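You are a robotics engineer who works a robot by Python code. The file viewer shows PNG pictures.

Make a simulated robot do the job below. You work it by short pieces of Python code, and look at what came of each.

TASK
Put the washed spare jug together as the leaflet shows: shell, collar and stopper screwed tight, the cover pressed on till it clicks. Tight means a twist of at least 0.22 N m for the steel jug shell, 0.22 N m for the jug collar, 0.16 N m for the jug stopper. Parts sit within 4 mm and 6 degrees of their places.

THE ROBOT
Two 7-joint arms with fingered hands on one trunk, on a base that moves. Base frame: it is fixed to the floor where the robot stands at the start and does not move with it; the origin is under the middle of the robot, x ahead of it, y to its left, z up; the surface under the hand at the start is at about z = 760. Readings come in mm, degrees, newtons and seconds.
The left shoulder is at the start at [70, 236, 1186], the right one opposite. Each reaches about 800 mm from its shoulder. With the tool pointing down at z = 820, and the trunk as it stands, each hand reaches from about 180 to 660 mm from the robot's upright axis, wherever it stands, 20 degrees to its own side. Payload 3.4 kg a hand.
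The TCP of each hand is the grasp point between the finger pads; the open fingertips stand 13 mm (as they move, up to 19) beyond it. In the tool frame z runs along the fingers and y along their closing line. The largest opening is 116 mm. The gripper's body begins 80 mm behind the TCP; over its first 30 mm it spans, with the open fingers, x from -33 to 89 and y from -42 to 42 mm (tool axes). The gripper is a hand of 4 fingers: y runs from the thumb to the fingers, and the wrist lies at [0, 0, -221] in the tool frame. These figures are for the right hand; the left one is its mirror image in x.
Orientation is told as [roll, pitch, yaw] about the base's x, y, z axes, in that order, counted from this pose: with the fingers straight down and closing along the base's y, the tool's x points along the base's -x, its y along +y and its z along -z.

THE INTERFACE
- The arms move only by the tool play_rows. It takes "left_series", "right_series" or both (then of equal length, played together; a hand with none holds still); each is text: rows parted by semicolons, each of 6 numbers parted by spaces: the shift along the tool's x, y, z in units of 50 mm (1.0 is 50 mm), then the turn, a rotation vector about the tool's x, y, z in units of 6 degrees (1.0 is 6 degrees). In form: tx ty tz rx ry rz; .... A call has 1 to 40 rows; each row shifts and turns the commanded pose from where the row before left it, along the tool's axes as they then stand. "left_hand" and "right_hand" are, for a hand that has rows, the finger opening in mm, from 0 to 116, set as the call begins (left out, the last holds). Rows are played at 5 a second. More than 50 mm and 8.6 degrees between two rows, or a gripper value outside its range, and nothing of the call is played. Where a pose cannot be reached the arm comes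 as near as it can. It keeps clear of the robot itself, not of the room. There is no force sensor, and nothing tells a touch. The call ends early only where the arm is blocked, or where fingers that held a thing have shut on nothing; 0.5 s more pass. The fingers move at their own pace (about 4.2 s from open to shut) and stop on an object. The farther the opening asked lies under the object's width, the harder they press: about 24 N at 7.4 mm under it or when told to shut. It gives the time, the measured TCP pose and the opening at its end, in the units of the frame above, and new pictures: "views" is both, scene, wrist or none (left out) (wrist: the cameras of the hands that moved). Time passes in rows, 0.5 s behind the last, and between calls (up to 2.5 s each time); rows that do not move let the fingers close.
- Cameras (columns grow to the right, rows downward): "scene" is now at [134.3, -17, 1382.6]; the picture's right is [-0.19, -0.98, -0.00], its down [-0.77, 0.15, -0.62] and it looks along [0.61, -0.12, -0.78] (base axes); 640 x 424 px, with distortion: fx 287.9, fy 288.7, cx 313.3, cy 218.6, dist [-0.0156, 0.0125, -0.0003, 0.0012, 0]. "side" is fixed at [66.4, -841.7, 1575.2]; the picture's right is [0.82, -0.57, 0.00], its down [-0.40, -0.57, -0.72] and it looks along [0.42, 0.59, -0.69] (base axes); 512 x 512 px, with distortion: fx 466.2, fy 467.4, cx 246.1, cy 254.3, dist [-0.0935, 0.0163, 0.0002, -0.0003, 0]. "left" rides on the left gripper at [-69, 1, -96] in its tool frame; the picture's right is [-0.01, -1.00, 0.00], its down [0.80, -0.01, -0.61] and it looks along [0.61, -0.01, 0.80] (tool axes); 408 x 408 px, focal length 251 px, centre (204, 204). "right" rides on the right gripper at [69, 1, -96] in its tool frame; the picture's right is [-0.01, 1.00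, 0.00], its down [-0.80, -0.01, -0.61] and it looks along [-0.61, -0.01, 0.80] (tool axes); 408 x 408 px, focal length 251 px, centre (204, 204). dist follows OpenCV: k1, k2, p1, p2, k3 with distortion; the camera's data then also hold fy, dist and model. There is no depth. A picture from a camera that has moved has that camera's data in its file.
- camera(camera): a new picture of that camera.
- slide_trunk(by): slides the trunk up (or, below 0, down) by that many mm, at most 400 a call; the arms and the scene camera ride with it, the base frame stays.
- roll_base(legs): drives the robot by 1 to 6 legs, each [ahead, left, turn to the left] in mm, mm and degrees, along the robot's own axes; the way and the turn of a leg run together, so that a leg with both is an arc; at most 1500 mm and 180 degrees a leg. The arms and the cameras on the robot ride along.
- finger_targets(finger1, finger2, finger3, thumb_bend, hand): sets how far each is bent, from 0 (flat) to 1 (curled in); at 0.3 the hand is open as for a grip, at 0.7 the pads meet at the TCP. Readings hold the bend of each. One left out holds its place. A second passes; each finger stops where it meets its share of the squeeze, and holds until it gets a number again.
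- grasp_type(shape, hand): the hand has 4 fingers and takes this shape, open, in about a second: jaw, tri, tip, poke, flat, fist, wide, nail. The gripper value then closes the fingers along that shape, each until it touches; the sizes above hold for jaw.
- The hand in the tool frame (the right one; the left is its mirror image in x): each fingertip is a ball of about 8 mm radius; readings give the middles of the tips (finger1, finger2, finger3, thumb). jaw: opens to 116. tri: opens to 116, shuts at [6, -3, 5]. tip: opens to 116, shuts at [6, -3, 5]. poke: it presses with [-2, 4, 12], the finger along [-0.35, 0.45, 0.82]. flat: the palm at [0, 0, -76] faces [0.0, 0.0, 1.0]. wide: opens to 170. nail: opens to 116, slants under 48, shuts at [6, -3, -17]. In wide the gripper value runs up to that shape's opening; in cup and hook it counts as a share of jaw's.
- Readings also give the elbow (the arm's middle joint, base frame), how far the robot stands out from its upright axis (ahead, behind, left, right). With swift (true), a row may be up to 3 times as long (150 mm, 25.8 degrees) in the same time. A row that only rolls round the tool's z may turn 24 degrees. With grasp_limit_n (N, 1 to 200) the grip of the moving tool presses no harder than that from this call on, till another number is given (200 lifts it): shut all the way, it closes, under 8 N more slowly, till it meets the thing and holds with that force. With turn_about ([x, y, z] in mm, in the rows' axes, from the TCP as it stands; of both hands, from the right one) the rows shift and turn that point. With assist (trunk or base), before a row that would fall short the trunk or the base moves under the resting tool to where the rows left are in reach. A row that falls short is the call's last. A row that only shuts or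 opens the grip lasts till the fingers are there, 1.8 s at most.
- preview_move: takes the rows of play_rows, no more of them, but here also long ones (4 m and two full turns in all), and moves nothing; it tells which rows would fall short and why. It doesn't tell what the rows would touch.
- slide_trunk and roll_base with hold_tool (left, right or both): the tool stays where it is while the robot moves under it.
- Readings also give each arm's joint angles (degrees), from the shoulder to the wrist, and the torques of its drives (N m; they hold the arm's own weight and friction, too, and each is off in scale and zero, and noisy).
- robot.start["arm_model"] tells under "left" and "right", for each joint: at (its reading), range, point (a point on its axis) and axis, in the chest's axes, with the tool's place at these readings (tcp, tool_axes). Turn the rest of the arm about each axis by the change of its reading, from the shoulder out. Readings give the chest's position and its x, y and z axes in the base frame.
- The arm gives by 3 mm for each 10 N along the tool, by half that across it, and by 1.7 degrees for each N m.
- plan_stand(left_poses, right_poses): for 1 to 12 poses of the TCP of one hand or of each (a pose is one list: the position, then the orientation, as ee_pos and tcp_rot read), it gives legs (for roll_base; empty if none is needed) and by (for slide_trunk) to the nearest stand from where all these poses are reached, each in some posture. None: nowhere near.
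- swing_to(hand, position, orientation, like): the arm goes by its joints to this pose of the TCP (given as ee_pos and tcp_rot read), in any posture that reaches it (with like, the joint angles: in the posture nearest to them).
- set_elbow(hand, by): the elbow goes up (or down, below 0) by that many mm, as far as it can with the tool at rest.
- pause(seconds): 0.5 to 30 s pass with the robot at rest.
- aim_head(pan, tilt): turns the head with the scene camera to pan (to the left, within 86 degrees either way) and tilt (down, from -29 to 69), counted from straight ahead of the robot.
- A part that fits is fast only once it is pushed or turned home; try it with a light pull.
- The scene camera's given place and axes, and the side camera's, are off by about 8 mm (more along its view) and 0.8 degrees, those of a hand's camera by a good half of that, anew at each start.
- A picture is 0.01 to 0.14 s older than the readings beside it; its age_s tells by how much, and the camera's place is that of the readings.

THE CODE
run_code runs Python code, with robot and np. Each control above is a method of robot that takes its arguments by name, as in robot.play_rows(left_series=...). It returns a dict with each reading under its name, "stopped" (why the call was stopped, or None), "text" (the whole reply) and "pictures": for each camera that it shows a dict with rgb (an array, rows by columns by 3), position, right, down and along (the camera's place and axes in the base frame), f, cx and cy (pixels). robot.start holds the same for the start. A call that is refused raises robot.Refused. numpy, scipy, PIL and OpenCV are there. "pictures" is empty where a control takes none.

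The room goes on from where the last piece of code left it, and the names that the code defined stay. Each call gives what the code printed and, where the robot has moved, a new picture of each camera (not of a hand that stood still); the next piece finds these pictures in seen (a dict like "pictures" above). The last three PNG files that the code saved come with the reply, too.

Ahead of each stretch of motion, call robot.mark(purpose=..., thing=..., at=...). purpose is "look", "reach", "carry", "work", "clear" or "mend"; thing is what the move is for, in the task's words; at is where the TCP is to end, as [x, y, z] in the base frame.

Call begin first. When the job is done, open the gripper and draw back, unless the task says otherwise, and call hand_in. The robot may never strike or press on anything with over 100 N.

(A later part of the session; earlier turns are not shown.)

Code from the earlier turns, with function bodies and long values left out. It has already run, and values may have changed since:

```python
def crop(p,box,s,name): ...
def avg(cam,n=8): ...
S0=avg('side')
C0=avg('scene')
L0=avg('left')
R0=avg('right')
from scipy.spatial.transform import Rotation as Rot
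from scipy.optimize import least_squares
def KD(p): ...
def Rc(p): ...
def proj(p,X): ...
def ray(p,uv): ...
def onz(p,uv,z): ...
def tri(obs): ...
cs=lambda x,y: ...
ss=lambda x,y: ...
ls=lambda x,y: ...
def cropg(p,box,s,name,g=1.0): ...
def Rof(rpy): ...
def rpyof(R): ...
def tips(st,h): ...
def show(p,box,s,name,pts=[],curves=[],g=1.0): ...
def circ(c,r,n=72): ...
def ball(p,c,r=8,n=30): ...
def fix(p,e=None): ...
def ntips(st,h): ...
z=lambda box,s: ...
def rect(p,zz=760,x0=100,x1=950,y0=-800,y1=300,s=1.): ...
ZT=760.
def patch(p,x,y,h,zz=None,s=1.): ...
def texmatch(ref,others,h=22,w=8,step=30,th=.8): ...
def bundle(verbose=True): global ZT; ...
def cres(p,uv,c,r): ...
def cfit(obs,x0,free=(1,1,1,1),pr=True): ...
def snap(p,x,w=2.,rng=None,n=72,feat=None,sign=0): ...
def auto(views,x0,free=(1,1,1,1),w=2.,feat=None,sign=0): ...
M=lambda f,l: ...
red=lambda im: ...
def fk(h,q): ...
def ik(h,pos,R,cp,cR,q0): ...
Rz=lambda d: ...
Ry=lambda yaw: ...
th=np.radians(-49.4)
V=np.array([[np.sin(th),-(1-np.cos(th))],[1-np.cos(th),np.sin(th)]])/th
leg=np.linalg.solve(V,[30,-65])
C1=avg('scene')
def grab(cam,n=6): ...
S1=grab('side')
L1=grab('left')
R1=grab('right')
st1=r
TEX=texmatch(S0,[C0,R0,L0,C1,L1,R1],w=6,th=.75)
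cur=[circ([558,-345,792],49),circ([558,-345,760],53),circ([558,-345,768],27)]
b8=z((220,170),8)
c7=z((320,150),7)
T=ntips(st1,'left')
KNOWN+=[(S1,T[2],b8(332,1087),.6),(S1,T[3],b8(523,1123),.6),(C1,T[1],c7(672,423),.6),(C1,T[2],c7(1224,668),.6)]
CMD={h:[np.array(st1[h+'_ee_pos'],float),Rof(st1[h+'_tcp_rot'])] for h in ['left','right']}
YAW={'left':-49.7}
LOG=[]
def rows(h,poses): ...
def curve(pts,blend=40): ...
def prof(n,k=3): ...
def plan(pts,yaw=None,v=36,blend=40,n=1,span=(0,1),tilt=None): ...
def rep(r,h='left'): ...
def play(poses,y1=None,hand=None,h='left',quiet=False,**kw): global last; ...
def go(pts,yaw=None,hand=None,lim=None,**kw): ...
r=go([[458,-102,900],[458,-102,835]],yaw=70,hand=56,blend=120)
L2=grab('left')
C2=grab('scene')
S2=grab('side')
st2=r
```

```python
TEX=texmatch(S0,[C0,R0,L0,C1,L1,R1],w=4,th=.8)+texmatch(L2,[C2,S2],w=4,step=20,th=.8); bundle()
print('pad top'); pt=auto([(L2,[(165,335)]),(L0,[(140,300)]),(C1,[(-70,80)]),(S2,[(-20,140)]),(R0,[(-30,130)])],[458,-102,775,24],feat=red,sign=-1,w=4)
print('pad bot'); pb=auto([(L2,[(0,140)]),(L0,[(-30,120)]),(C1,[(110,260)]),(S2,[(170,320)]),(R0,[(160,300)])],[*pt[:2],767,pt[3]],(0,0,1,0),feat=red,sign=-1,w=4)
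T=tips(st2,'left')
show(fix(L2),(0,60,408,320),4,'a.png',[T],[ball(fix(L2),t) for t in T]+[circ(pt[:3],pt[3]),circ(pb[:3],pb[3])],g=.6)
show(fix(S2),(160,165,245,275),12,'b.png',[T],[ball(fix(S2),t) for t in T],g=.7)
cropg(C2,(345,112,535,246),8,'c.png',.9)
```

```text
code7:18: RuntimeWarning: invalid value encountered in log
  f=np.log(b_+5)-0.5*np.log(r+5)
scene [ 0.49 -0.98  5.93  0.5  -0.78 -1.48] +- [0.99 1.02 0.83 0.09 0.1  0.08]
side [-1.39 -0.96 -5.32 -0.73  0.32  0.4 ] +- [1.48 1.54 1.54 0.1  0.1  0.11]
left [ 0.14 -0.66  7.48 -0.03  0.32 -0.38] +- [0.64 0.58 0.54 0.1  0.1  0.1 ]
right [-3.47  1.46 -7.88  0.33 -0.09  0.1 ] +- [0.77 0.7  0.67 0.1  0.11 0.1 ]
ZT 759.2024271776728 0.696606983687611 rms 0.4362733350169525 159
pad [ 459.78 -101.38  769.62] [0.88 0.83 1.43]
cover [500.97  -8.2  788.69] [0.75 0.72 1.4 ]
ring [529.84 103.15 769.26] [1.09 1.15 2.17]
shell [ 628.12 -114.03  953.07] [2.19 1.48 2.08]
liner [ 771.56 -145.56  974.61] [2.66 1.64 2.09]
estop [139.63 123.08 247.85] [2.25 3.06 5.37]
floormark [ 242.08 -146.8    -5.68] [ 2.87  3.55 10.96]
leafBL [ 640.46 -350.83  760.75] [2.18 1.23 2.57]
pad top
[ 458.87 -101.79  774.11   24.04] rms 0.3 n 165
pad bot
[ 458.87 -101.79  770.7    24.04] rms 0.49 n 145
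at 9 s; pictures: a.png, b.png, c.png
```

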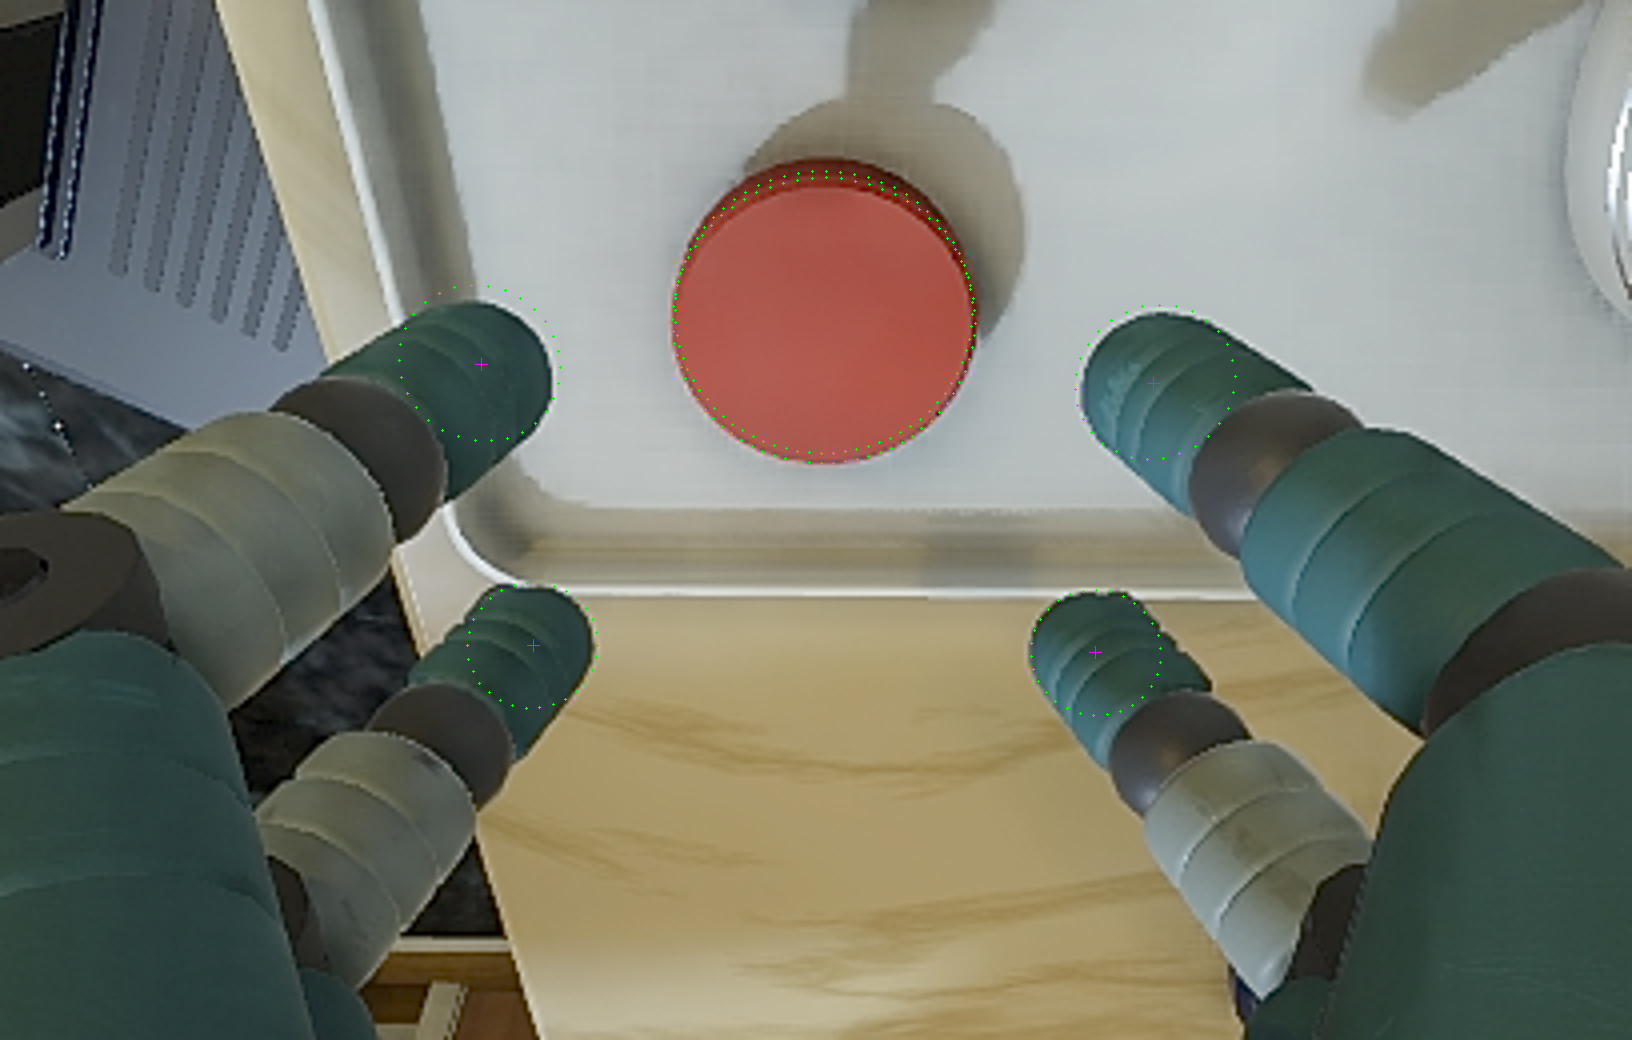

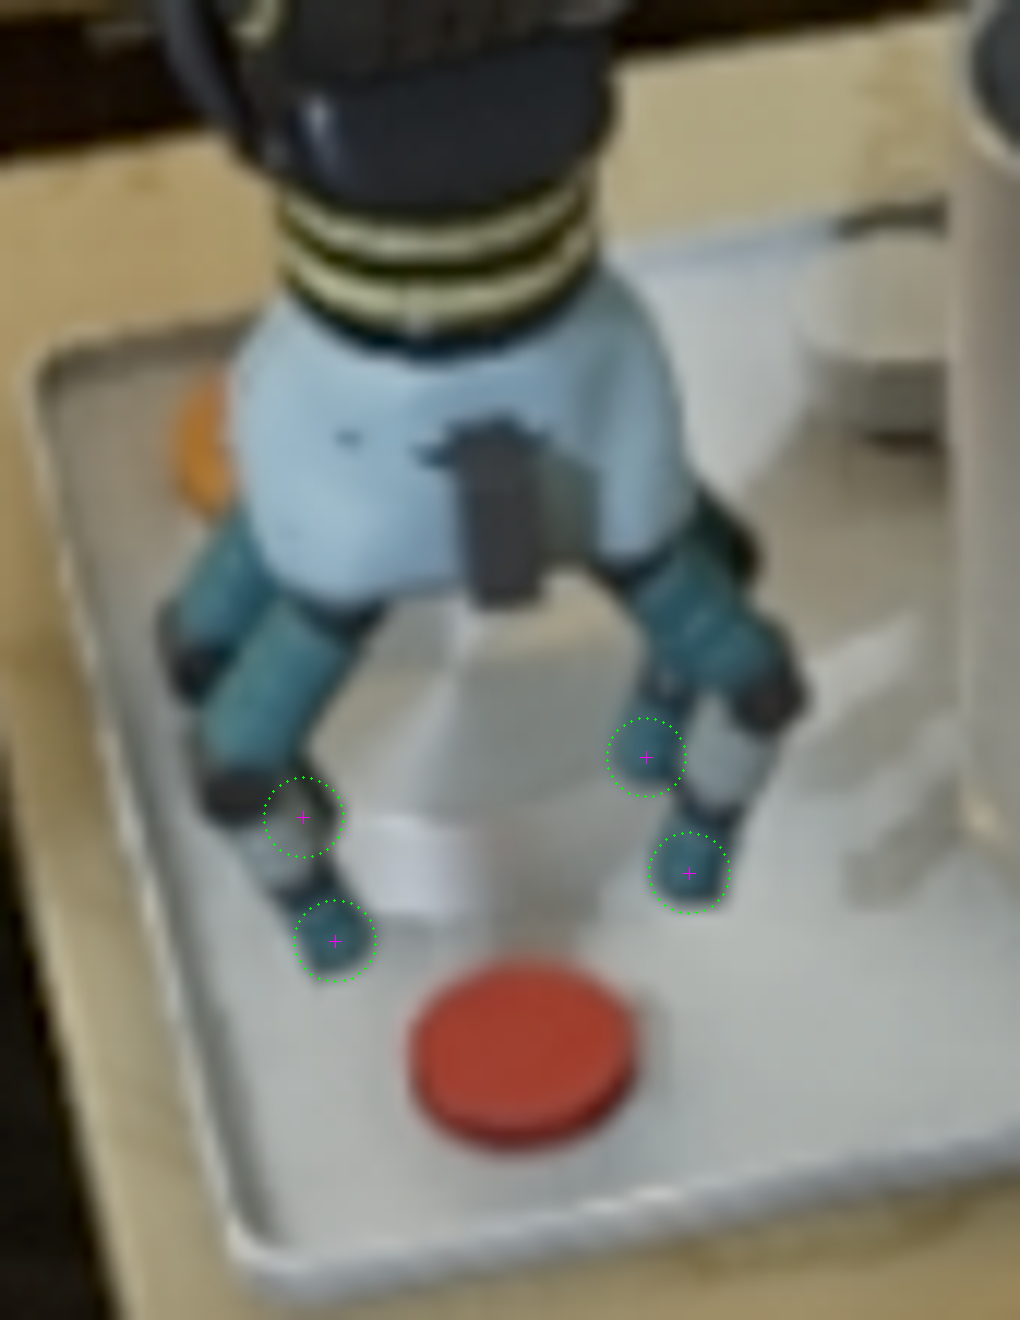

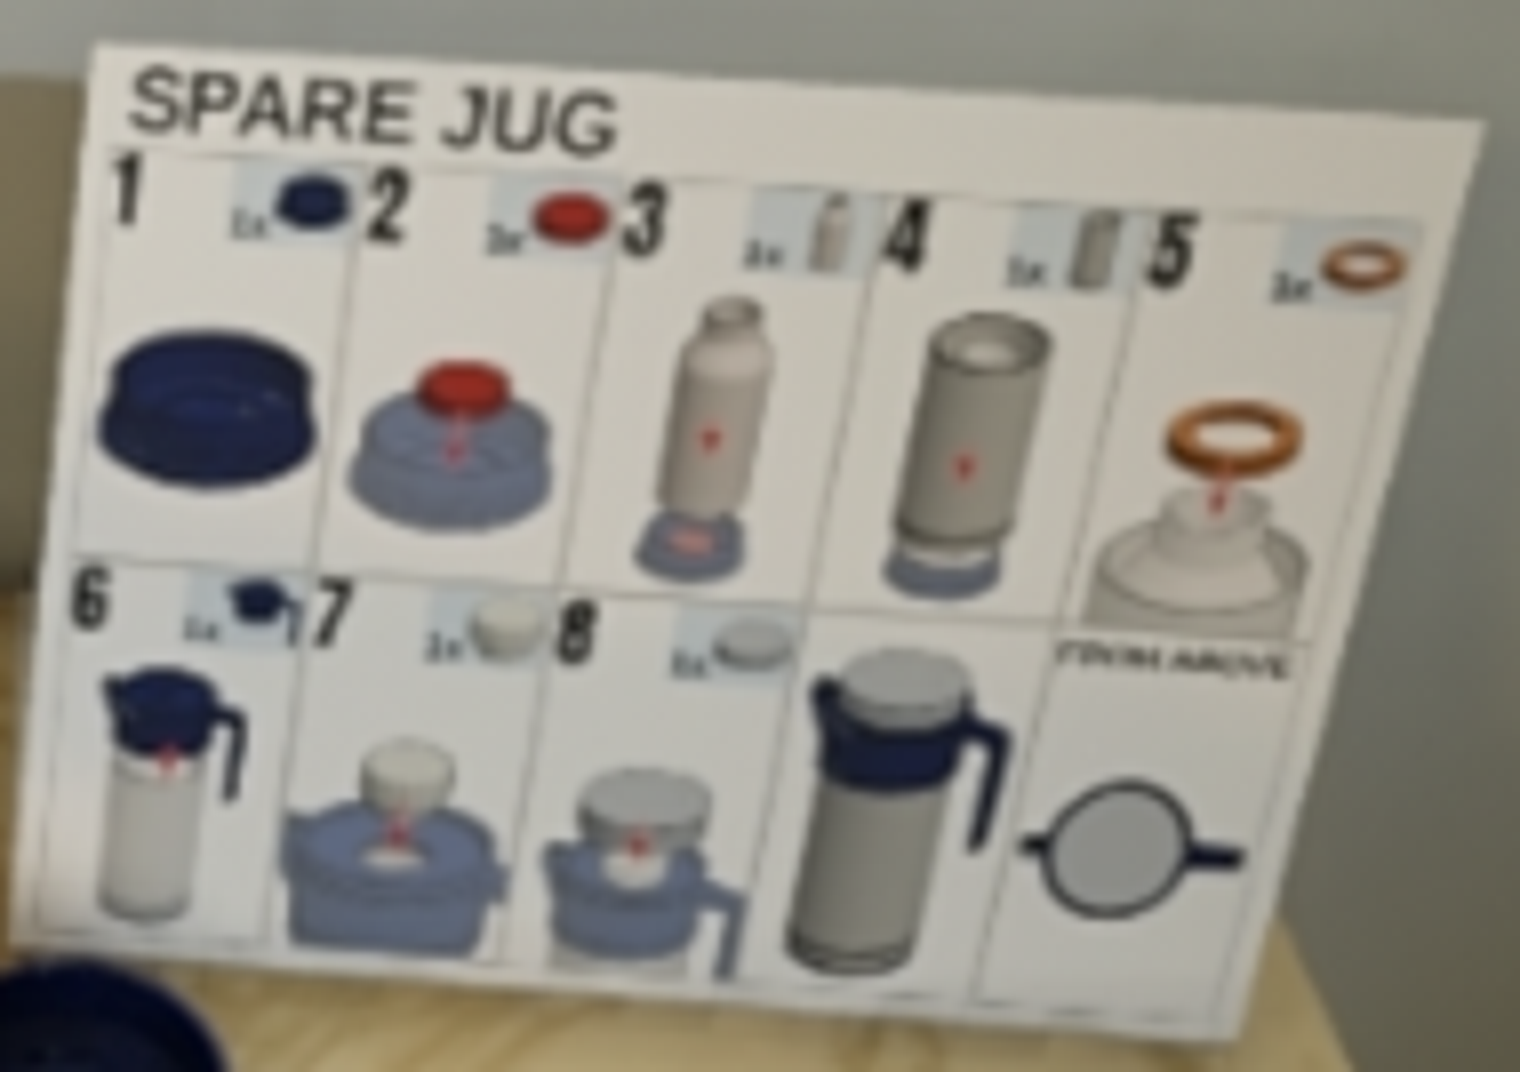

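```python
l4=z((0,60),4)
top2=M(l4,[(672,320),(976,325),(824,464),(824,186),(715,420),(932,420),(720,222),(930,225)]); bot2=M(l4,[(824,158),(760,173),(890,174)])
top0=M(ls,[(1040,570),(955,641),(902,590),(975,516),(1015,618),(915,628),(930,535)])
pt=cfit([(L2,top2),(L0,top0)],[458,-102,775,24]); pb=cfit([(L2,bot2)],pt,(0,0,1,0))
for zz in (772,774,776): cfit([(L2,top2)],[458,-102,zz,24],(1,1,0,1))
a9=z((0,0),9)
print('base rim inner/outer, ring inner/outer, floor')
bi=cfit([(L1,M(a9,[(260,188),(120,235),(30,370),(18,520),(100,730),(280,915),(520,990),(690,945),(780,780),(745,540),(600,340),(420,213)]))],[558,-345,792,45],(1,1,0,1))
cfit([(L1,M(a9,[(240,140),(90,190),(110,780),(300,945),(540,1021),(700,975),(812,760),(770,520)]))],[558,-345,792,49],(1,1,0,1))
cfit([(L1,M(a9,[(285,500),(330,650),(450,775),(580,803),(690,690),(660,530),(540,405),(420,368),(320,405)]))],[*bi[:2],768,27],(0,0,1,1))
cfit([(L1,M(a9,[(248,500),(300,665),(440,800),(580,833),(722,690),(680,510),(550,378),(410,343),(295,385)]))],[*bi[:2],768,30],(0,0,1,1))
cfit([(L1,M(a9,[(135,420),(160,580),(260,760),(420,890),(600,935),(190,260)]))],[*bi[:2],765,45],(0,0,1,1))
```

```text
[ 457.77 -104.73  768.08   24.78] rms 0.25 n 15
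[ 457.77 -104.73  754.9    24.78] rms 0.08 n 3
[ 458.35 -103.14  772.     24.16] rms 0.27 n 8
[ 458.64 -102.29  774.     23.84] rms 0.27 n 8
[ 458.93 -101.44  776.     23.52] rms 0.27 n 8
base rim inner/outer, ring inner/outer, floor
[ 557.34 -344.1   792.     45.3 ] rms 0.82 n 12
[ 557.7  -344.07  792.     49.21] rms 0.33 n 8
[ 557.34 -344.1   770.38   26.02] rms 0.25 n 9
[ 557.34 -344.1   771.17   29.69] rms 0.52 n 9
[ 557.34 -344.1   770.01   44.52] rms 0.39 n 6
at 9 s; pictures: none, as the robot has not moved
```

```python
def grip(w,lim=None,n=1):
    return play([tuple(CMD['left'])]*n,None,w,quiet=True,**({} if lim is None else {'grasp_limit_n':lim}))
r=go([[458.6,-102.2,778.5]],v=16)
r=grip(0,10)
L3=grab('left'); st3=r
cropg(L3,(0,60,408,340),3,'a.png',.7)
```

```text
preview: every row is in reach
left fingertips at the last pose, as now bent (base frame): [[432.0, -70.0, 774.0], [419.0, -106.0, 774.0], [486.0, -131.0, 774.0], [499.0, -95.0, 774.0]]
t 10.3 stop None | cmd [ 458.6 -102.2  778.5] [-0.  0. 70.] | got [458.8, -99.5, 780.0] [0.3, 0.4, 69.8] open 55.1
   q [49.3, 82.4, -87.5, 128.0, -119.4, 64.3, 81.9] tau [2.14, 2.94, 6.72, 0.26, 0.18, -0.03, 0.18] chest z 1185.1
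   tips [[-19.6, 35.7, 5.7], [19.0, 36.1, 5.2], [18.6, -35.6, 4.5], [-18.8, -35.0, 5.1]]
t 12.0 stop None | cmd [ 458.6 -102.2  778.5] [-0.  0. 70.] | got [458.8, -99.7, 779.8] [0.2, 0.4, 69.8] open 28.6
   q [49.3, 82.3, -87.5, 128.0, -119.5, 64.3, 81.9] tau [2.24, 2.45, 6.61, 0.76, 0.05, 0.15, 0.23] chest z 1185.1
   tips [[-19.2, 21.2, 3.9], [18.9, 22.7, 5.1], [19.1, -23.0, 5.3], [-18.4, -21.0, 3.9]]
at 12 s; pictures: scene, left, side, a.png
```

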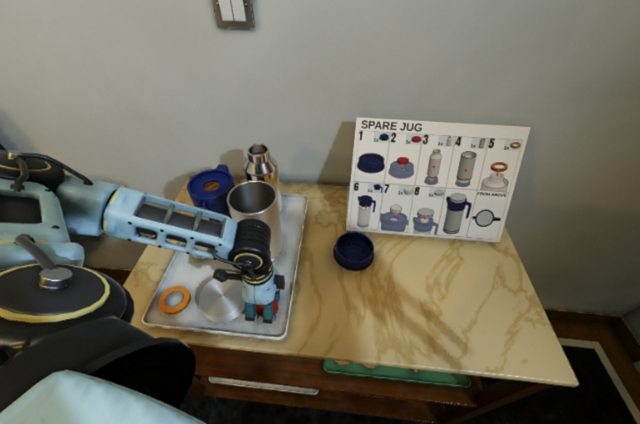

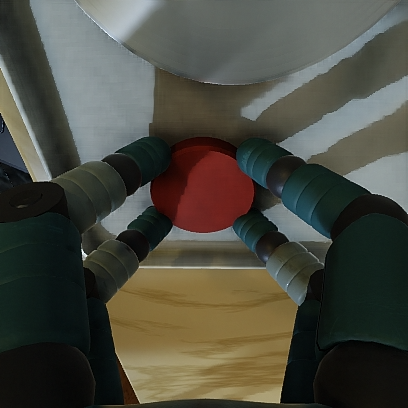

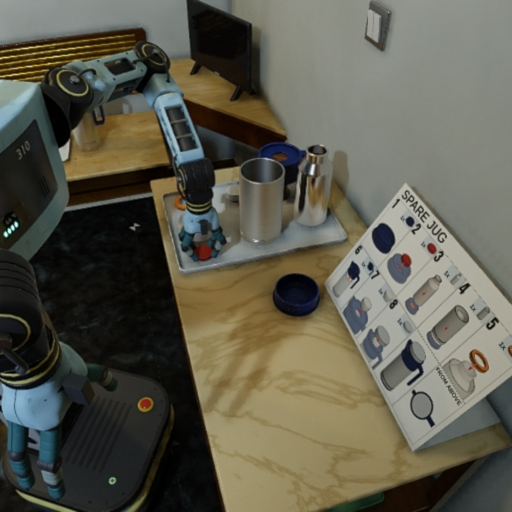

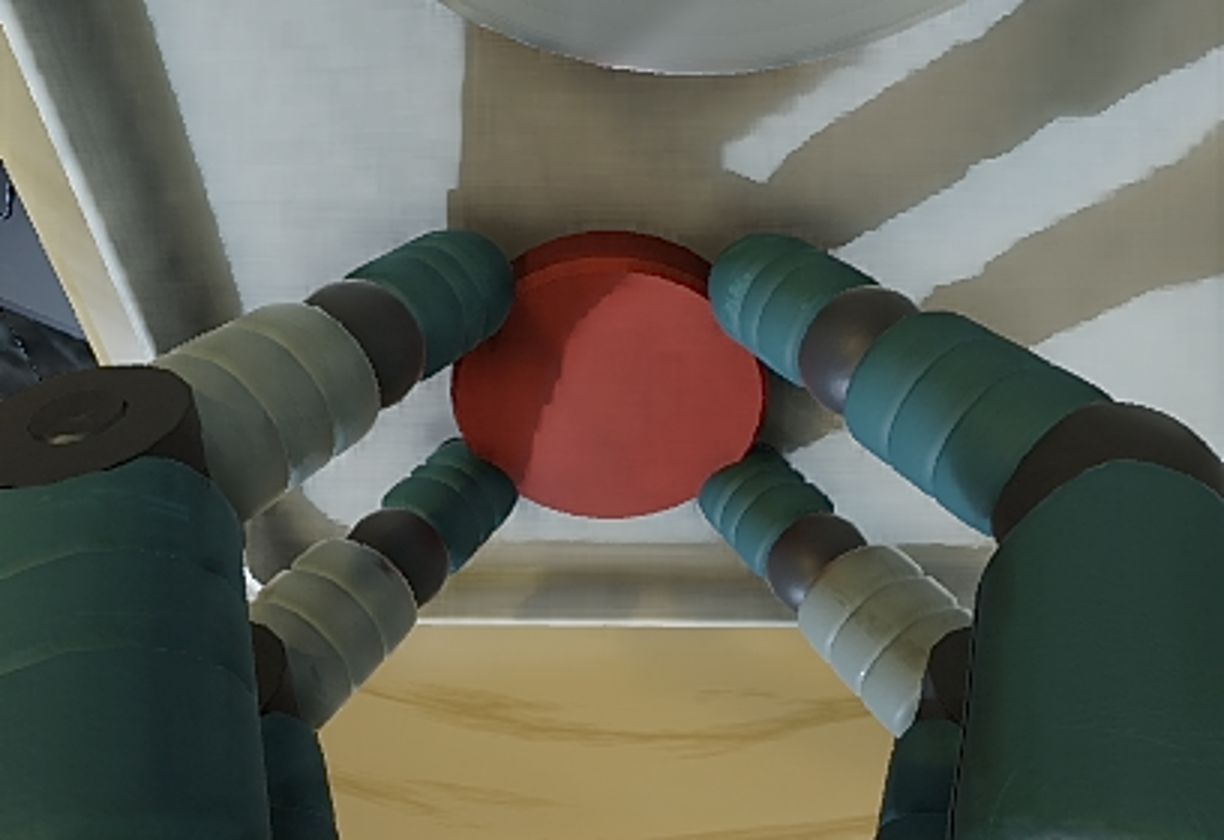

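```python
l3=z((0,60),3)
top3=M(l3,[(453,400),(763,400),(608,518),(610,257),(540,266),(680,272),(530,500),(685,502),(475,455),(745,452)]); bot3=M(l3,[(610,230),(545,242),(675,244)])
for R_ in (23,23.5,24): x=cfit([(L3,top3)],[458,-102,775,R_],(1,1,1,0)); cfit([(L3,bot3)],x,(0,0,1,0))
cfit([(L3,top3),(L2,top2)],[458,-102,775,24])
def shiftof(p,ref=None,**k):
    ref=ref or C2
    t=texmatch(p,[ref],w=6,step=15,th=.8,**k)
    if len(t)<4: print('few',len(t)); return None
    X=np.array([onz(fix(ref),o[1][1],ZT) for o in t]); uv=np.array([o[0][1] for o in t])
    s=least_squares(lambda d:(proj(fix(p),X-d)-uv).ravel(),np.zeros(3),loss='soft_l1'); print('true minus read',s.x,len(t),s.fun.std().round(2)); return s.x
for p in (L1,L2,L3): shiftof(p)
shiftof(L3,L2)
```

```text
[460.49 -97.96 778.14  23.  ] rms 0.48 n 10
[460.49 -97.96 769.42  23.  ] rms 0.08 n 3
[460.01 -99.27 776.18  23.5 ] rms 0.48 n 10
[460.01 -99.27 767.27  23.5 ] rms 0.08 n 3
[ 459.53 -100.58  774.21   24.  ] rms 0.48 n 10
[ 459.53 -100.58  765.12   24.  ] rms 0.08 n 3
[ 458.31 -103.85  769.48   25.01] rms 0.58 n 18
true minus read [-0.42  0.01  0.27] 218 0.56
true minus read [-0.13 -0.66 -0.96] 264 0.55
true minus read [-1.13 -1.43  0.03] 100 0.68
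true minus read [-1.23 -1.63  0.37] 98 0.6
at 12 s; pictures: none, as the robot has not moved
```

```python
robot.mark(purpose='carry',thing='red pad',at=[557.7,-344.3,790])
r=go([[458.6,-102.2,792]],v=8)
L4=grab('left'); st4=r
cropg(L4,(0,60,408,340),3,'a.png',.7)
```

```text
preview: every row is in reach
left fingertips at the last pose, as now bent (base frame): [[446.0, -75.0, 788.0], [431.0, -110.0, 787.0], [474.0, -126.0, 787.0], [485.0, -90.0, 788.0]]
t 12.9 stop None | cmd [ 458.6 -102.2  792. ] [-0.  0. 70.] | got [458.9, -101.5, 792.8] [0.2, 0.4, 69.8] open 28.6
   q [50.2, 83.7, -86.4, 129.9, -118.0, 65.8, 81.7] tau [2.71, 2.57, 7.2, 1.03, 0.17, 0.19, 0.2] chest z 1185.1
   tips [[-19.2, 21.2, 3.9], [18.9, 22.7, 5.1], [19.1, -23.0, 5.3], [-18.4, -21.0, 3.9]]
at 13 s; pictures: scene, left, side, a.png
```

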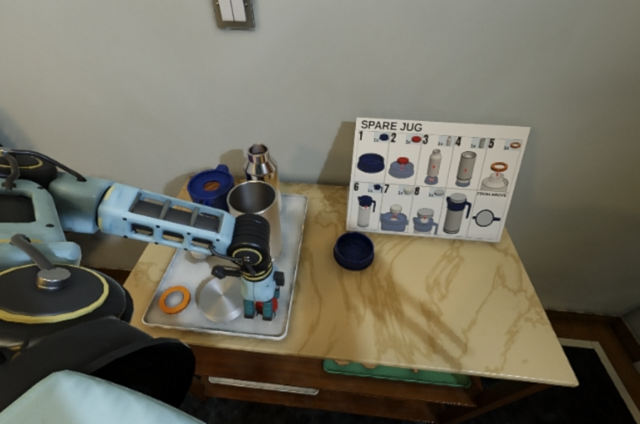

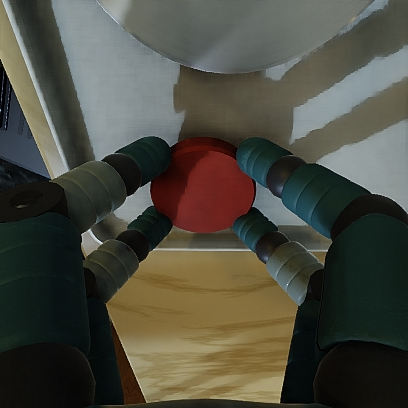

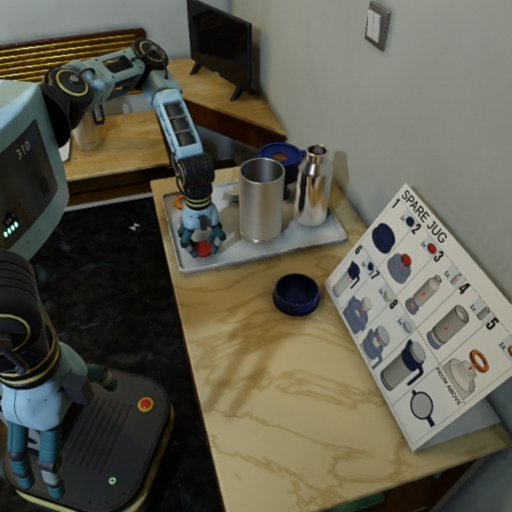

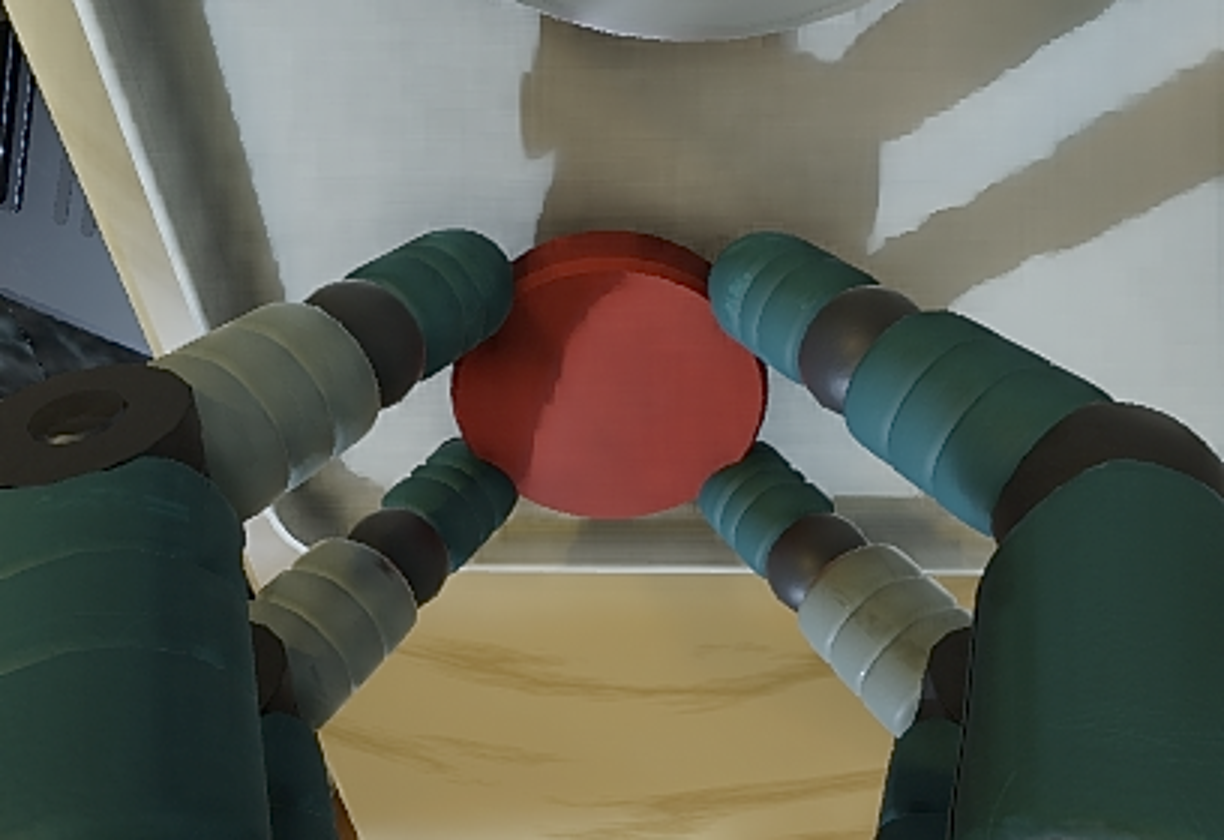

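```python
r=go([[465,-118,828],[557.4,-345,828],[557.4,-345,812]],v=32,blend=30)
L5=grab('left'); st5=r; S5=grab('side'); C5=grab('scene')
shiftof(L5)
cur=[circ([557.7,-344.3,792],49),circ([557.7,-344.3,792],45),circ([557.7,-344.3,771],26)]
show(fix(L5),(0,30,408,330),4,'a.png',[],cur,g=.6)
cropg(S5,(255,225,355,325),10,'b.png',.7)
```

```text
preview: every row is in reach
left fingertips at the last pose, as now bent (base frame): [[544.0, -319.0, 809.0], [529.0, -354.0, 808.0], [572.0, -369.0, 808.0], [584.0, -333.0, 809.0]]
t 15.7 stop None | cmd [ 557.4 -345.   812. ] [-0.  0. 70.] | got [557.0, -344.1, 812.1] [0.1, 0.0, 69.8] open 28.6
   q [67.1, 35.2, -80.7, 70.5, -106.3, 79.7, 64.8] tau [7.89, 0.14, 8.08, 0.16, 0.05, -0.01, 0.26] chest z 1185.6
   tips [[-19.2, 21.2, 3.9], [18.9, 22.7, 5.1], [19.1, -23.0, 5.3], [-18.4, -21.0, 3.9]]
true minus read [-1.02  1.55 -0.93] 70 0.61
at 16 s; pictures: scene, left, side, a.png, b.png
```

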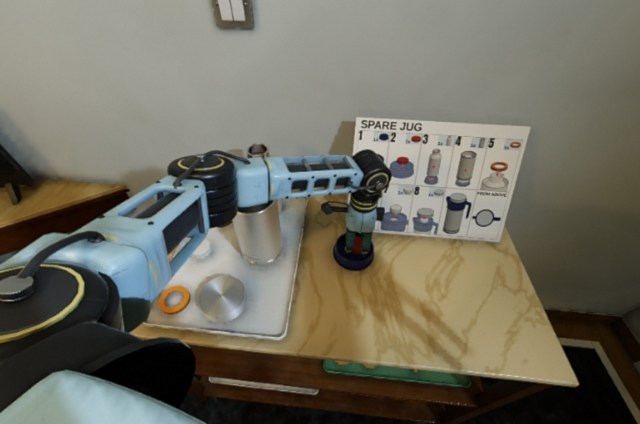

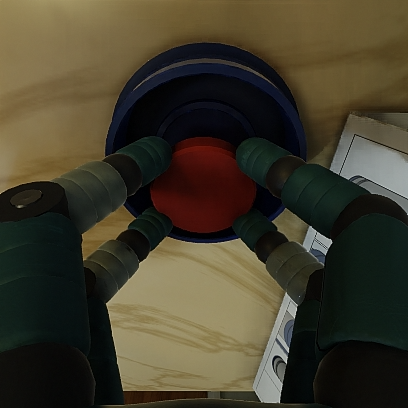

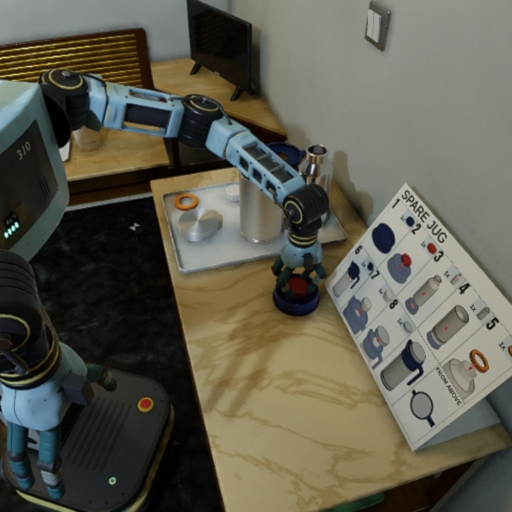

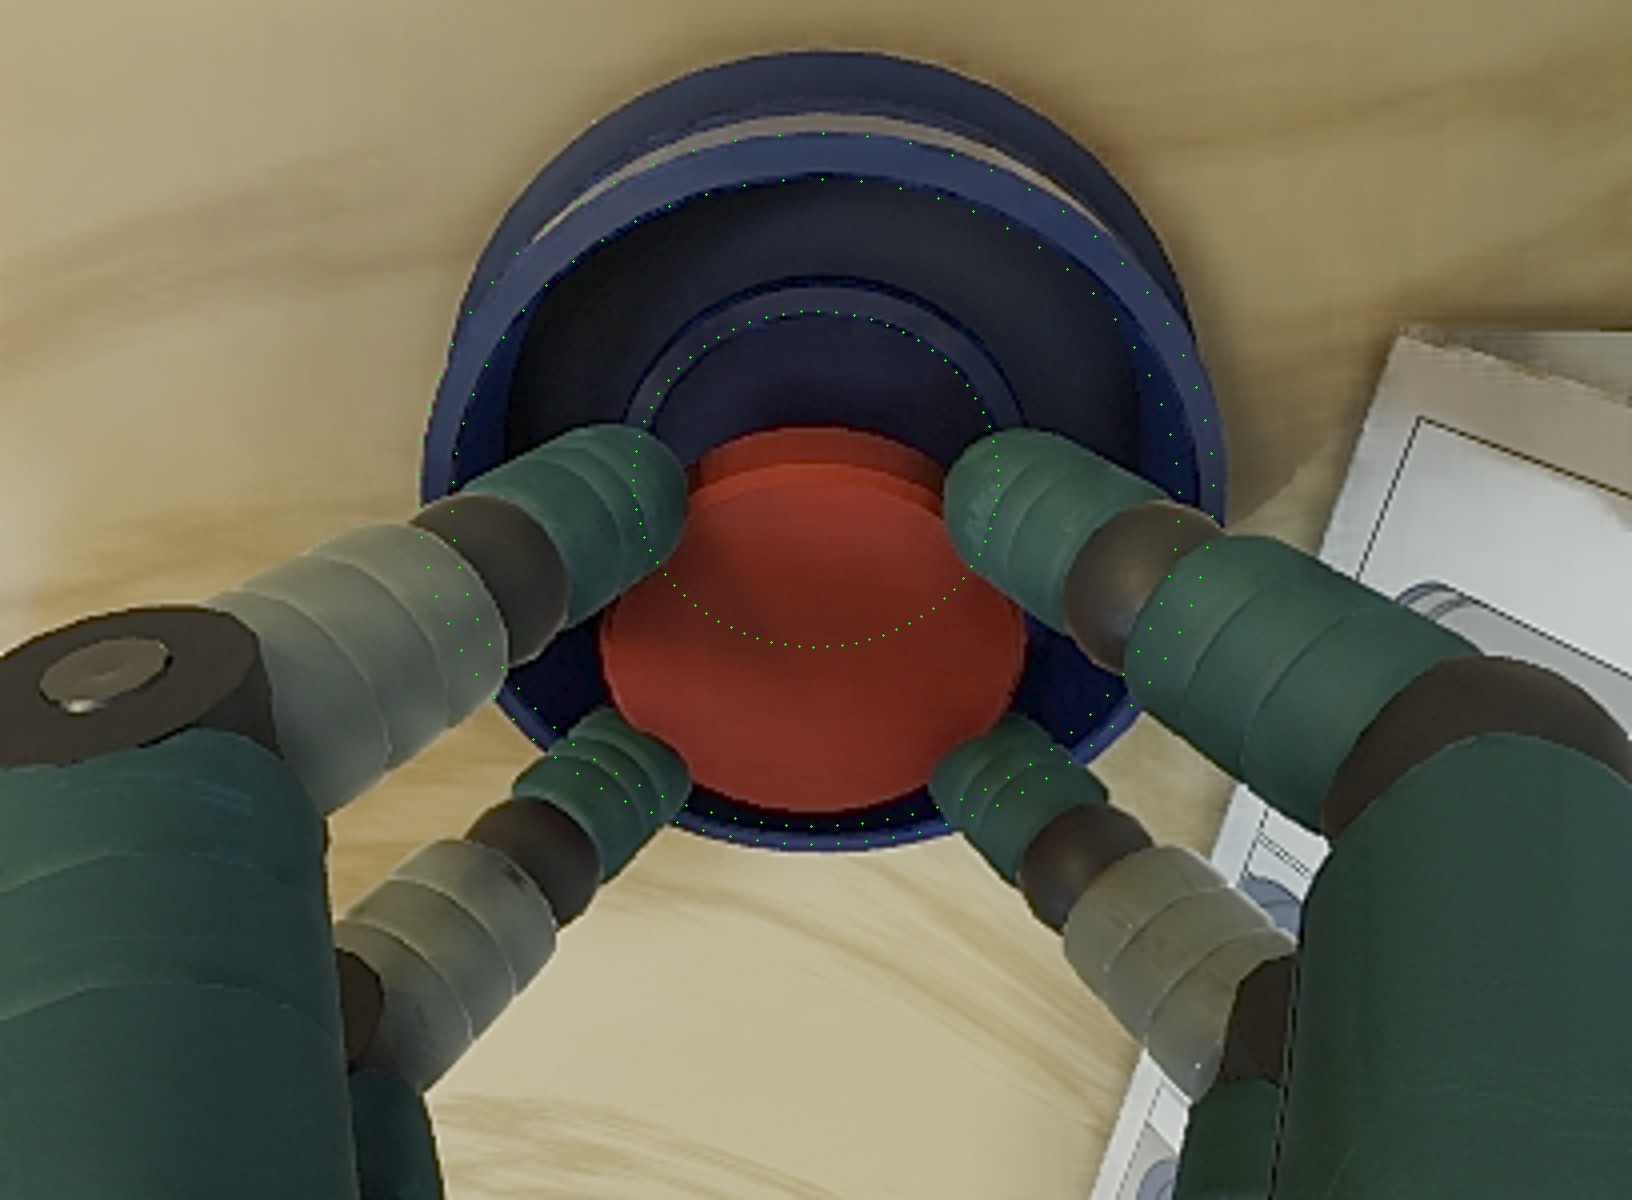

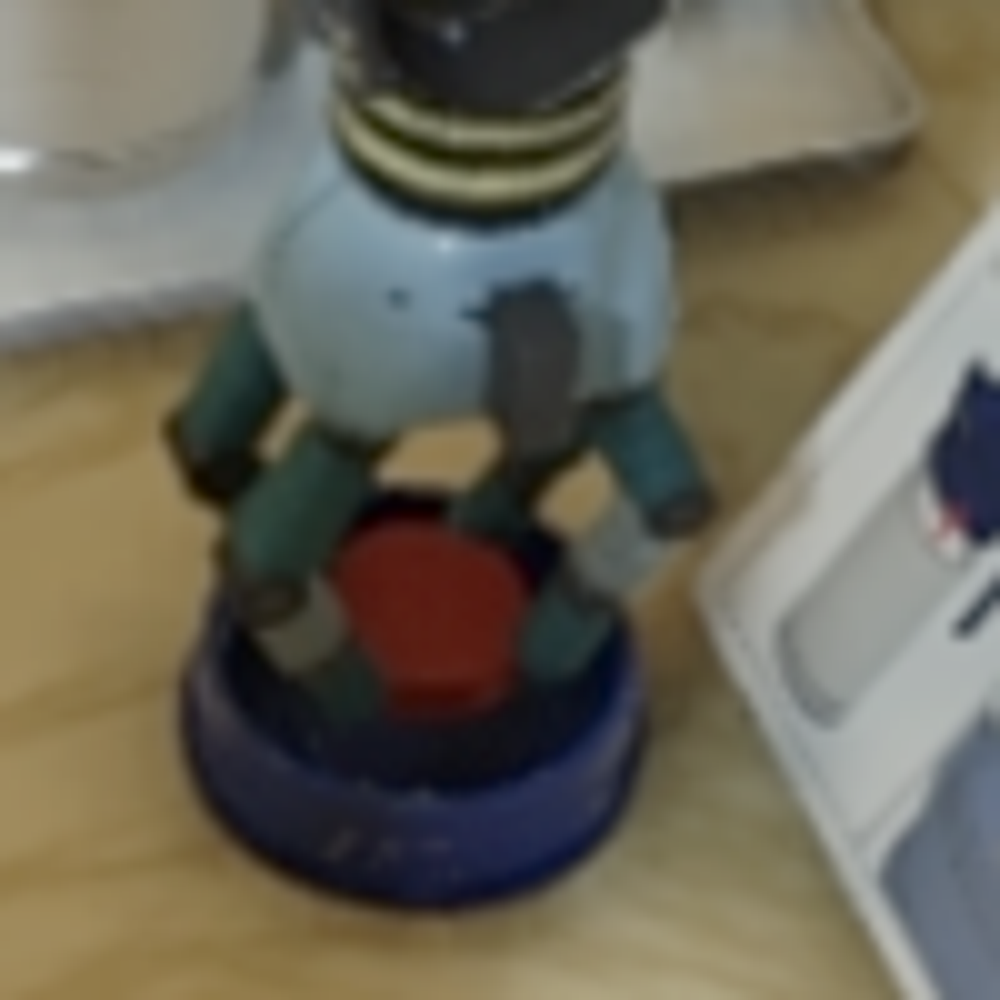

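```python
l5=z((0,30),4)
ro=M(l5,[(825,131),(421,490),(1227,490),(815,853),(530,740),(1110,742),(470,310),(1180,312),(640,169),(1010,170),(690,832),(935,833)])
ri=M(l5,[(825,174),(452,480),(1196,480),(815,834),(560,270),(1090,270)])
ro1=M(a9,[(240,140),(90,190),(110,780),(300,945),(540,1021),(700,975),(812,760),(770,520)])
x=cfit([(L5,ro),(L1,ro1)],[558,-345,792,49])
for R_ in (48.5,49,49.5): x=cfit([(L5,ro)],[558,-345,792,R_],(1,1,1,0)); cfit([(L5,ri)],x,(0,0,0,1)); cfit([(L5,M(l5,[(825,313),(648,430),(1000,430),(720,345),(925,343)]))],[*x[:2],771,26],(0,0,1,1))
def intool(s,X,h='left'): return (np.array(X)-s[h+'_ee_pos'])@Rof(s[h+'_tcp_rot'])
q=fix(L5); o=intool(st5,q['position'])
for uv,xx in [((495,580),-19),((1145,585),-19),((105,675),-29),((618,492),-19),((1012,495),-19)]:
    d=ray(q,l5(*uv))[0]@Rof(st5['left_tcp_rot']); print(o+d*(xx-o[0])/d[0])
for R_ in (23.5,24): x=cfit([(L5,top3)],[558,-345,806,R_],(1,1,1,0)); print(intool(st5,x[:3]))
```

```text
[ 558.36 -344.65  792.68   49.58] rms 0.35 n 20
[ 558.93 -343.35  795.11   48.5 ] rms 0.48 n 12
[ 558.93 -343.35  795.11   44.88] rms 0.26 n 6
[ 558.93 -343.35  775.42   25.64] rms 0.57 n 5
[ 558.72 -343.97  794.     49.  ] rms 0.48 n 12
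[ 558.72 -343.97  794.     45.34] rms 0.26 n 6
[ 558.72 -343.97  774.1    25.9 ] rms 0.57 n 5
[ 558.51 -344.59  792.89   49.5 ] rms 0.48 n 12
[ 558.51 -344.59  792.89   45.8 ] rms 0.26 n 6
[ 558.51 -344.59  772.79   26.16] rms 0.57 n 5
[-19.    27.79 -14.37]
[-19.   -29.68 -13.58]
[-29.    41.98 -42.45]
[-19.    19.75   3.22]
[-19.   -20.55   3.98]
[ 557.02 -344.55  810.15   23.5 ] rms 0.43 n 10
[ 0.42 -0.18  1.95]
[ 556.55 -345.86  808.18   24.  ] rms 0.43 n 10
[ 1.81 -0.19  3.92]
at 16 s; pictures: none, as the robot has not moved
```

```python
r=go([[558.9,-345.2,800],[558.9,-345.2,786]],v=12,blend=5)
r=grip(38)
L6=grab('left'); st6=r
cropg(L6,(50,50,360,330),4,'a.png',.55)
```

```text
preview: every row is in reach
left fingertips at the last pose, as now bent (base frame): [[546.0, -319.0, 783.0], [531.0, -354.0, 782.0], [574.0, -370.0, 782.0], [585.0, -333.0, 783.0]]
t 16.9 stop None | cmd [ 558.9 -345.2  786. ] [-0.  0. 70.] | got [559.0, -345.8, 787.3] [0.0, 0.0, 69.8] open 29.4
   q [65.1, 33.4, -81.4, 66.7, -107.1, 76.8, 63.2] tau [7.84, 0.5, 7.58, 0.36, 0.05, -0.08, 0.23] chest z 1185.6
   tips [[-19.2, 21.2, 3.9], [18.5, 23.0, 3.9], [19.1, -23.0, 5.3], [-18.4, -21.0, 3.9]]
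t 18.4 stop None | cmd [ 558.9 -345.2  786. ] [-0.  0. 70.] | got [559.3, -344.9, 787.2] [0.0, 0.1, 69.8] open 37.1
   q [65.1, 33.6, -81.4, 66.9, -107.1, 76.8, 63.3] tau [7.64, 0.29, 7.34, 0.22, -0.02, -0.31, 0.21] chest z 1185.6
   tips [[-19.3, 25.4, 3.7], [18.8, 26.8, 4.3], [19.5, -26.2, 4.0], [-19.4, -26.2, 3.9]]
at 18 s; pictures: scene, left, side, a.png
```

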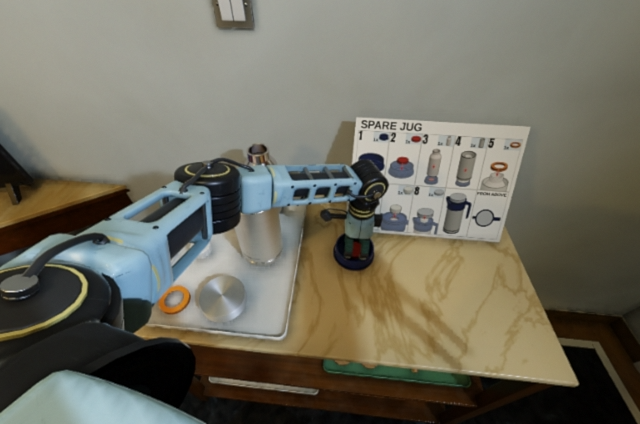

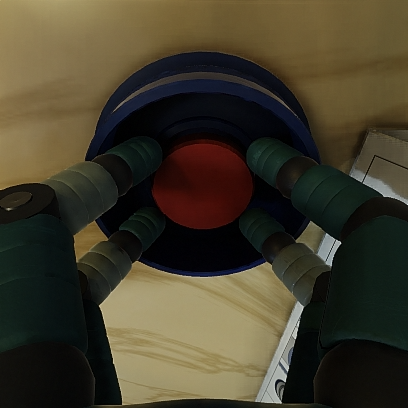

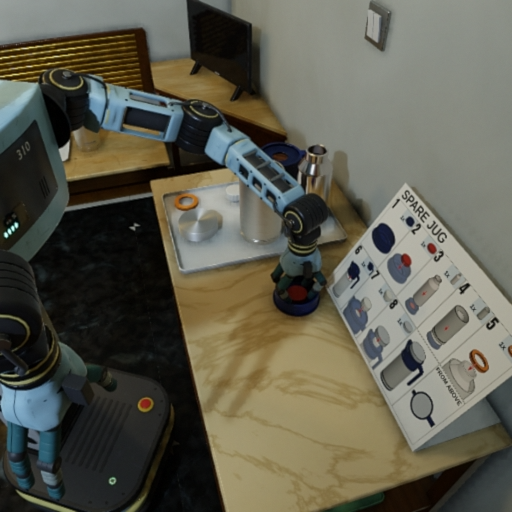

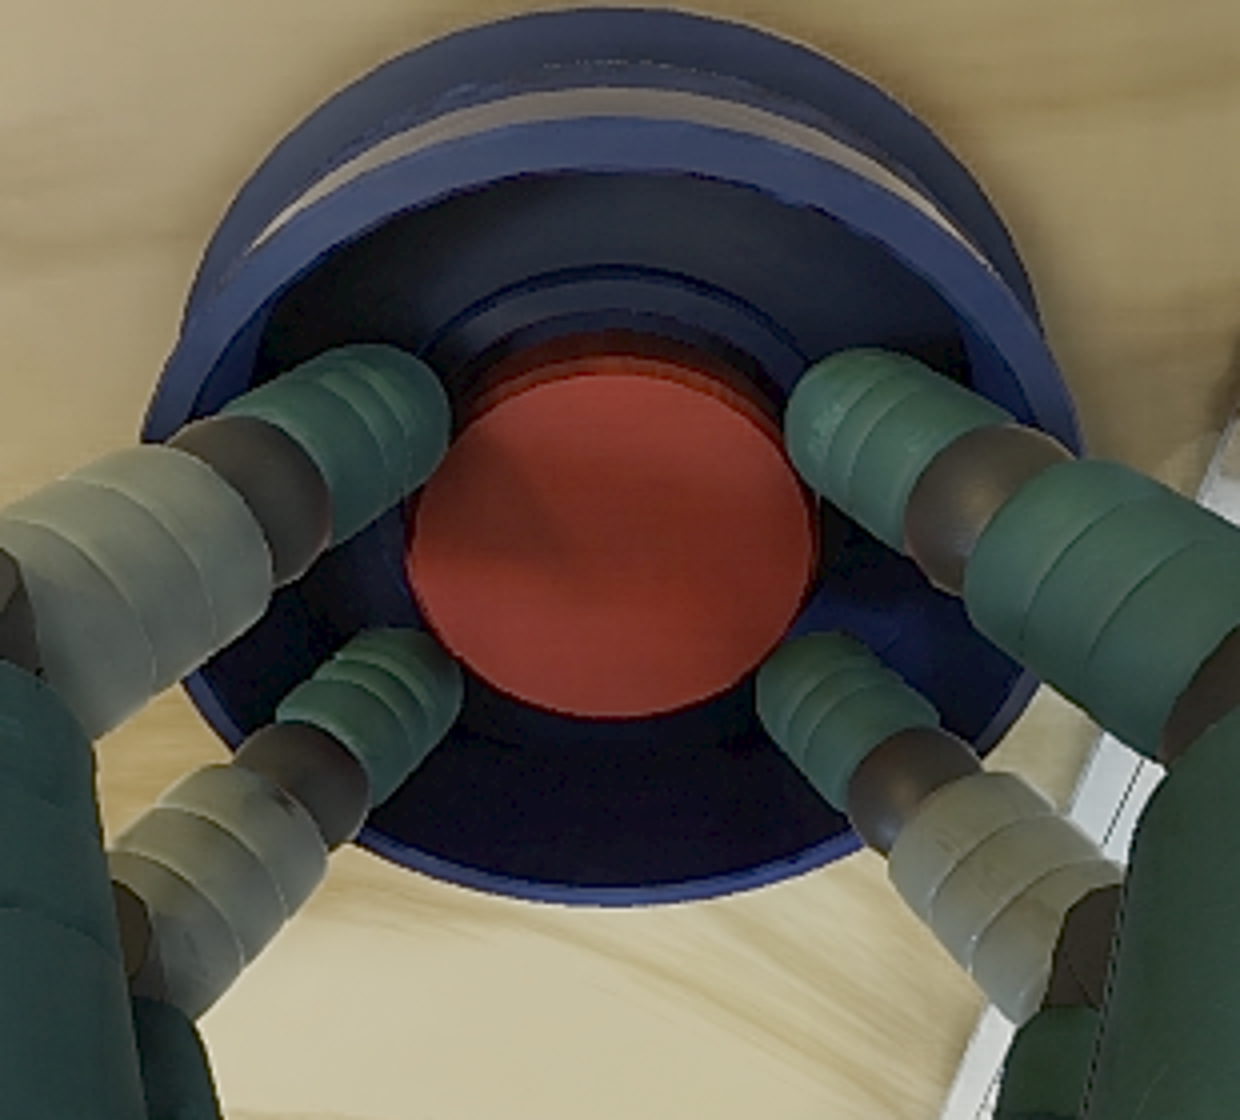

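```python
def tfit(obs,x0,r,tilt0=(0,0),freeR=False):
    def f(v):
        Rm=Rot.from_rotvec(np.radians([v[3],v[4],0])).as_matrix(); C=v[:3]+circ([0,0,0],v[5] if freeR else r,720)@Rm.T; out=[]
        for p,uv in obs:
            P=proj(fix(p),C); uv=np.array(uv); k=np.linalg.norm(uv[:,None]-P[None],axis=2).argmin(1); t=P[(k+1)%720]-P[k-1]; t/=np.linalg.norm(t,axis=1)[:,None]; e=uv-P[k]
            out.append(e[:,0]*t[:,1]-e[:,1]*t[:,0])
        return np.concatenate(out)
    s=least_squares(f,np.r_[x0,tilt0,[r] if freeR else []],loss='soft_l1',f_scale=.4,diff_step=None,x_scale=1.); print('tfit',s.x,'rms',s.fun.std().round(2)); return s.x
l6=z((50,50),4)
f6=M(l6,[(615,373),(414,545),(812,545),(612,717),(480,415),(750,417),(470,670),(755,671),(540,385),(690,385)])
f5=M(l5,[(812,490),(607,655),(1017,655),(812,812),(720,508),(905,508),(710,791),(915,791)])
a_=tfit([(L5,f5)],[557,-345,808],23); print(intool(st5,a_[:3]))
b_=tfit([(L6,f6)],[558,-345,778],23); print(intool(st6,b_[:3]))
ro6=M(l6,[(612,116),(143,432),(1082,450),(612,908),(230,748),(990,752),(365,843),(855,848),(250,255),(985,262)])
x=cfit([(L6,ro6)],[558,-345,792,49.5],(1,1,1,0)); print(intool(st6,x[:3]))
cfit([(L6,M(l6,[(612,310),(460,378),(770,378),(530,328),(700,330)]))],[*x[:2],771,26.1],(0,0,1,0))
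cfit([(L6,M(l6,[(612,332),(480,388),(750,388),(540,346),(690,347)]))],[*x[:2],769,24],(1,1,0,0))
```

```text
tfit [ 556.65 -346.05  810.82    2.78   -0.79] rms 0.07
[ 1.95 -0.34  1.28]
tfit [ 558.35 -344.96  782.76   -3.6     1.9 ] rms 0.37
[0.38 0.87 4.44]
[ 558.17 -345.23  792.73   49.5 ] rms 0.58 n 10
[ 0.71  0.95 -5.53]
[ 558.17 -345.23  772.42   26.1 ] rms 1.13 n 5
[ 557.79 -346.68  769.     24.  ] rms 0.67 n 5
at 18 s; pictures: none, as the robot has not moved
```

```python
robot.mark(purpose='mend',thing='red pad',at=[558.9,-342.6,786])
r=go([[558.9,-342.6,786]],v=3,n=2)
L7=grab('left'); st7=r
cropg(L7,(50,50,360,330),4,'a.png',.55)
```

```text
preview: every row is in reach
left fingertips at the last pose, as now bent (base frame): [[542.0, -315.0, 783.0], [527.0, -350.0, 783.0], [577.0, -368.0, 783.0], [590.0, -332.0, 783.0]]
t 19.4 stop None | cmd [ 558.9 -342.6  786. ] [-0.  0. 70.] | got [560.0, -341.8, 789.3] [0.0, 0.1, 69.8] open 37.8
   q [65.0, 34.2, -81.4, 67.6, -107.0, 76.8, 63.5] tau [6.18, 0.5, 5.96, -0.7, 0.09, 0.46, 0.14] chest z 1185.6
   tips [[-19.1, 24.0, 3.9], [19.0, 28.2, 4.8], [19.2, -29.8, 5.4], [-18.1, -24.4, 4.0]]
at 19 s; pictures: scene, side, a.png
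```

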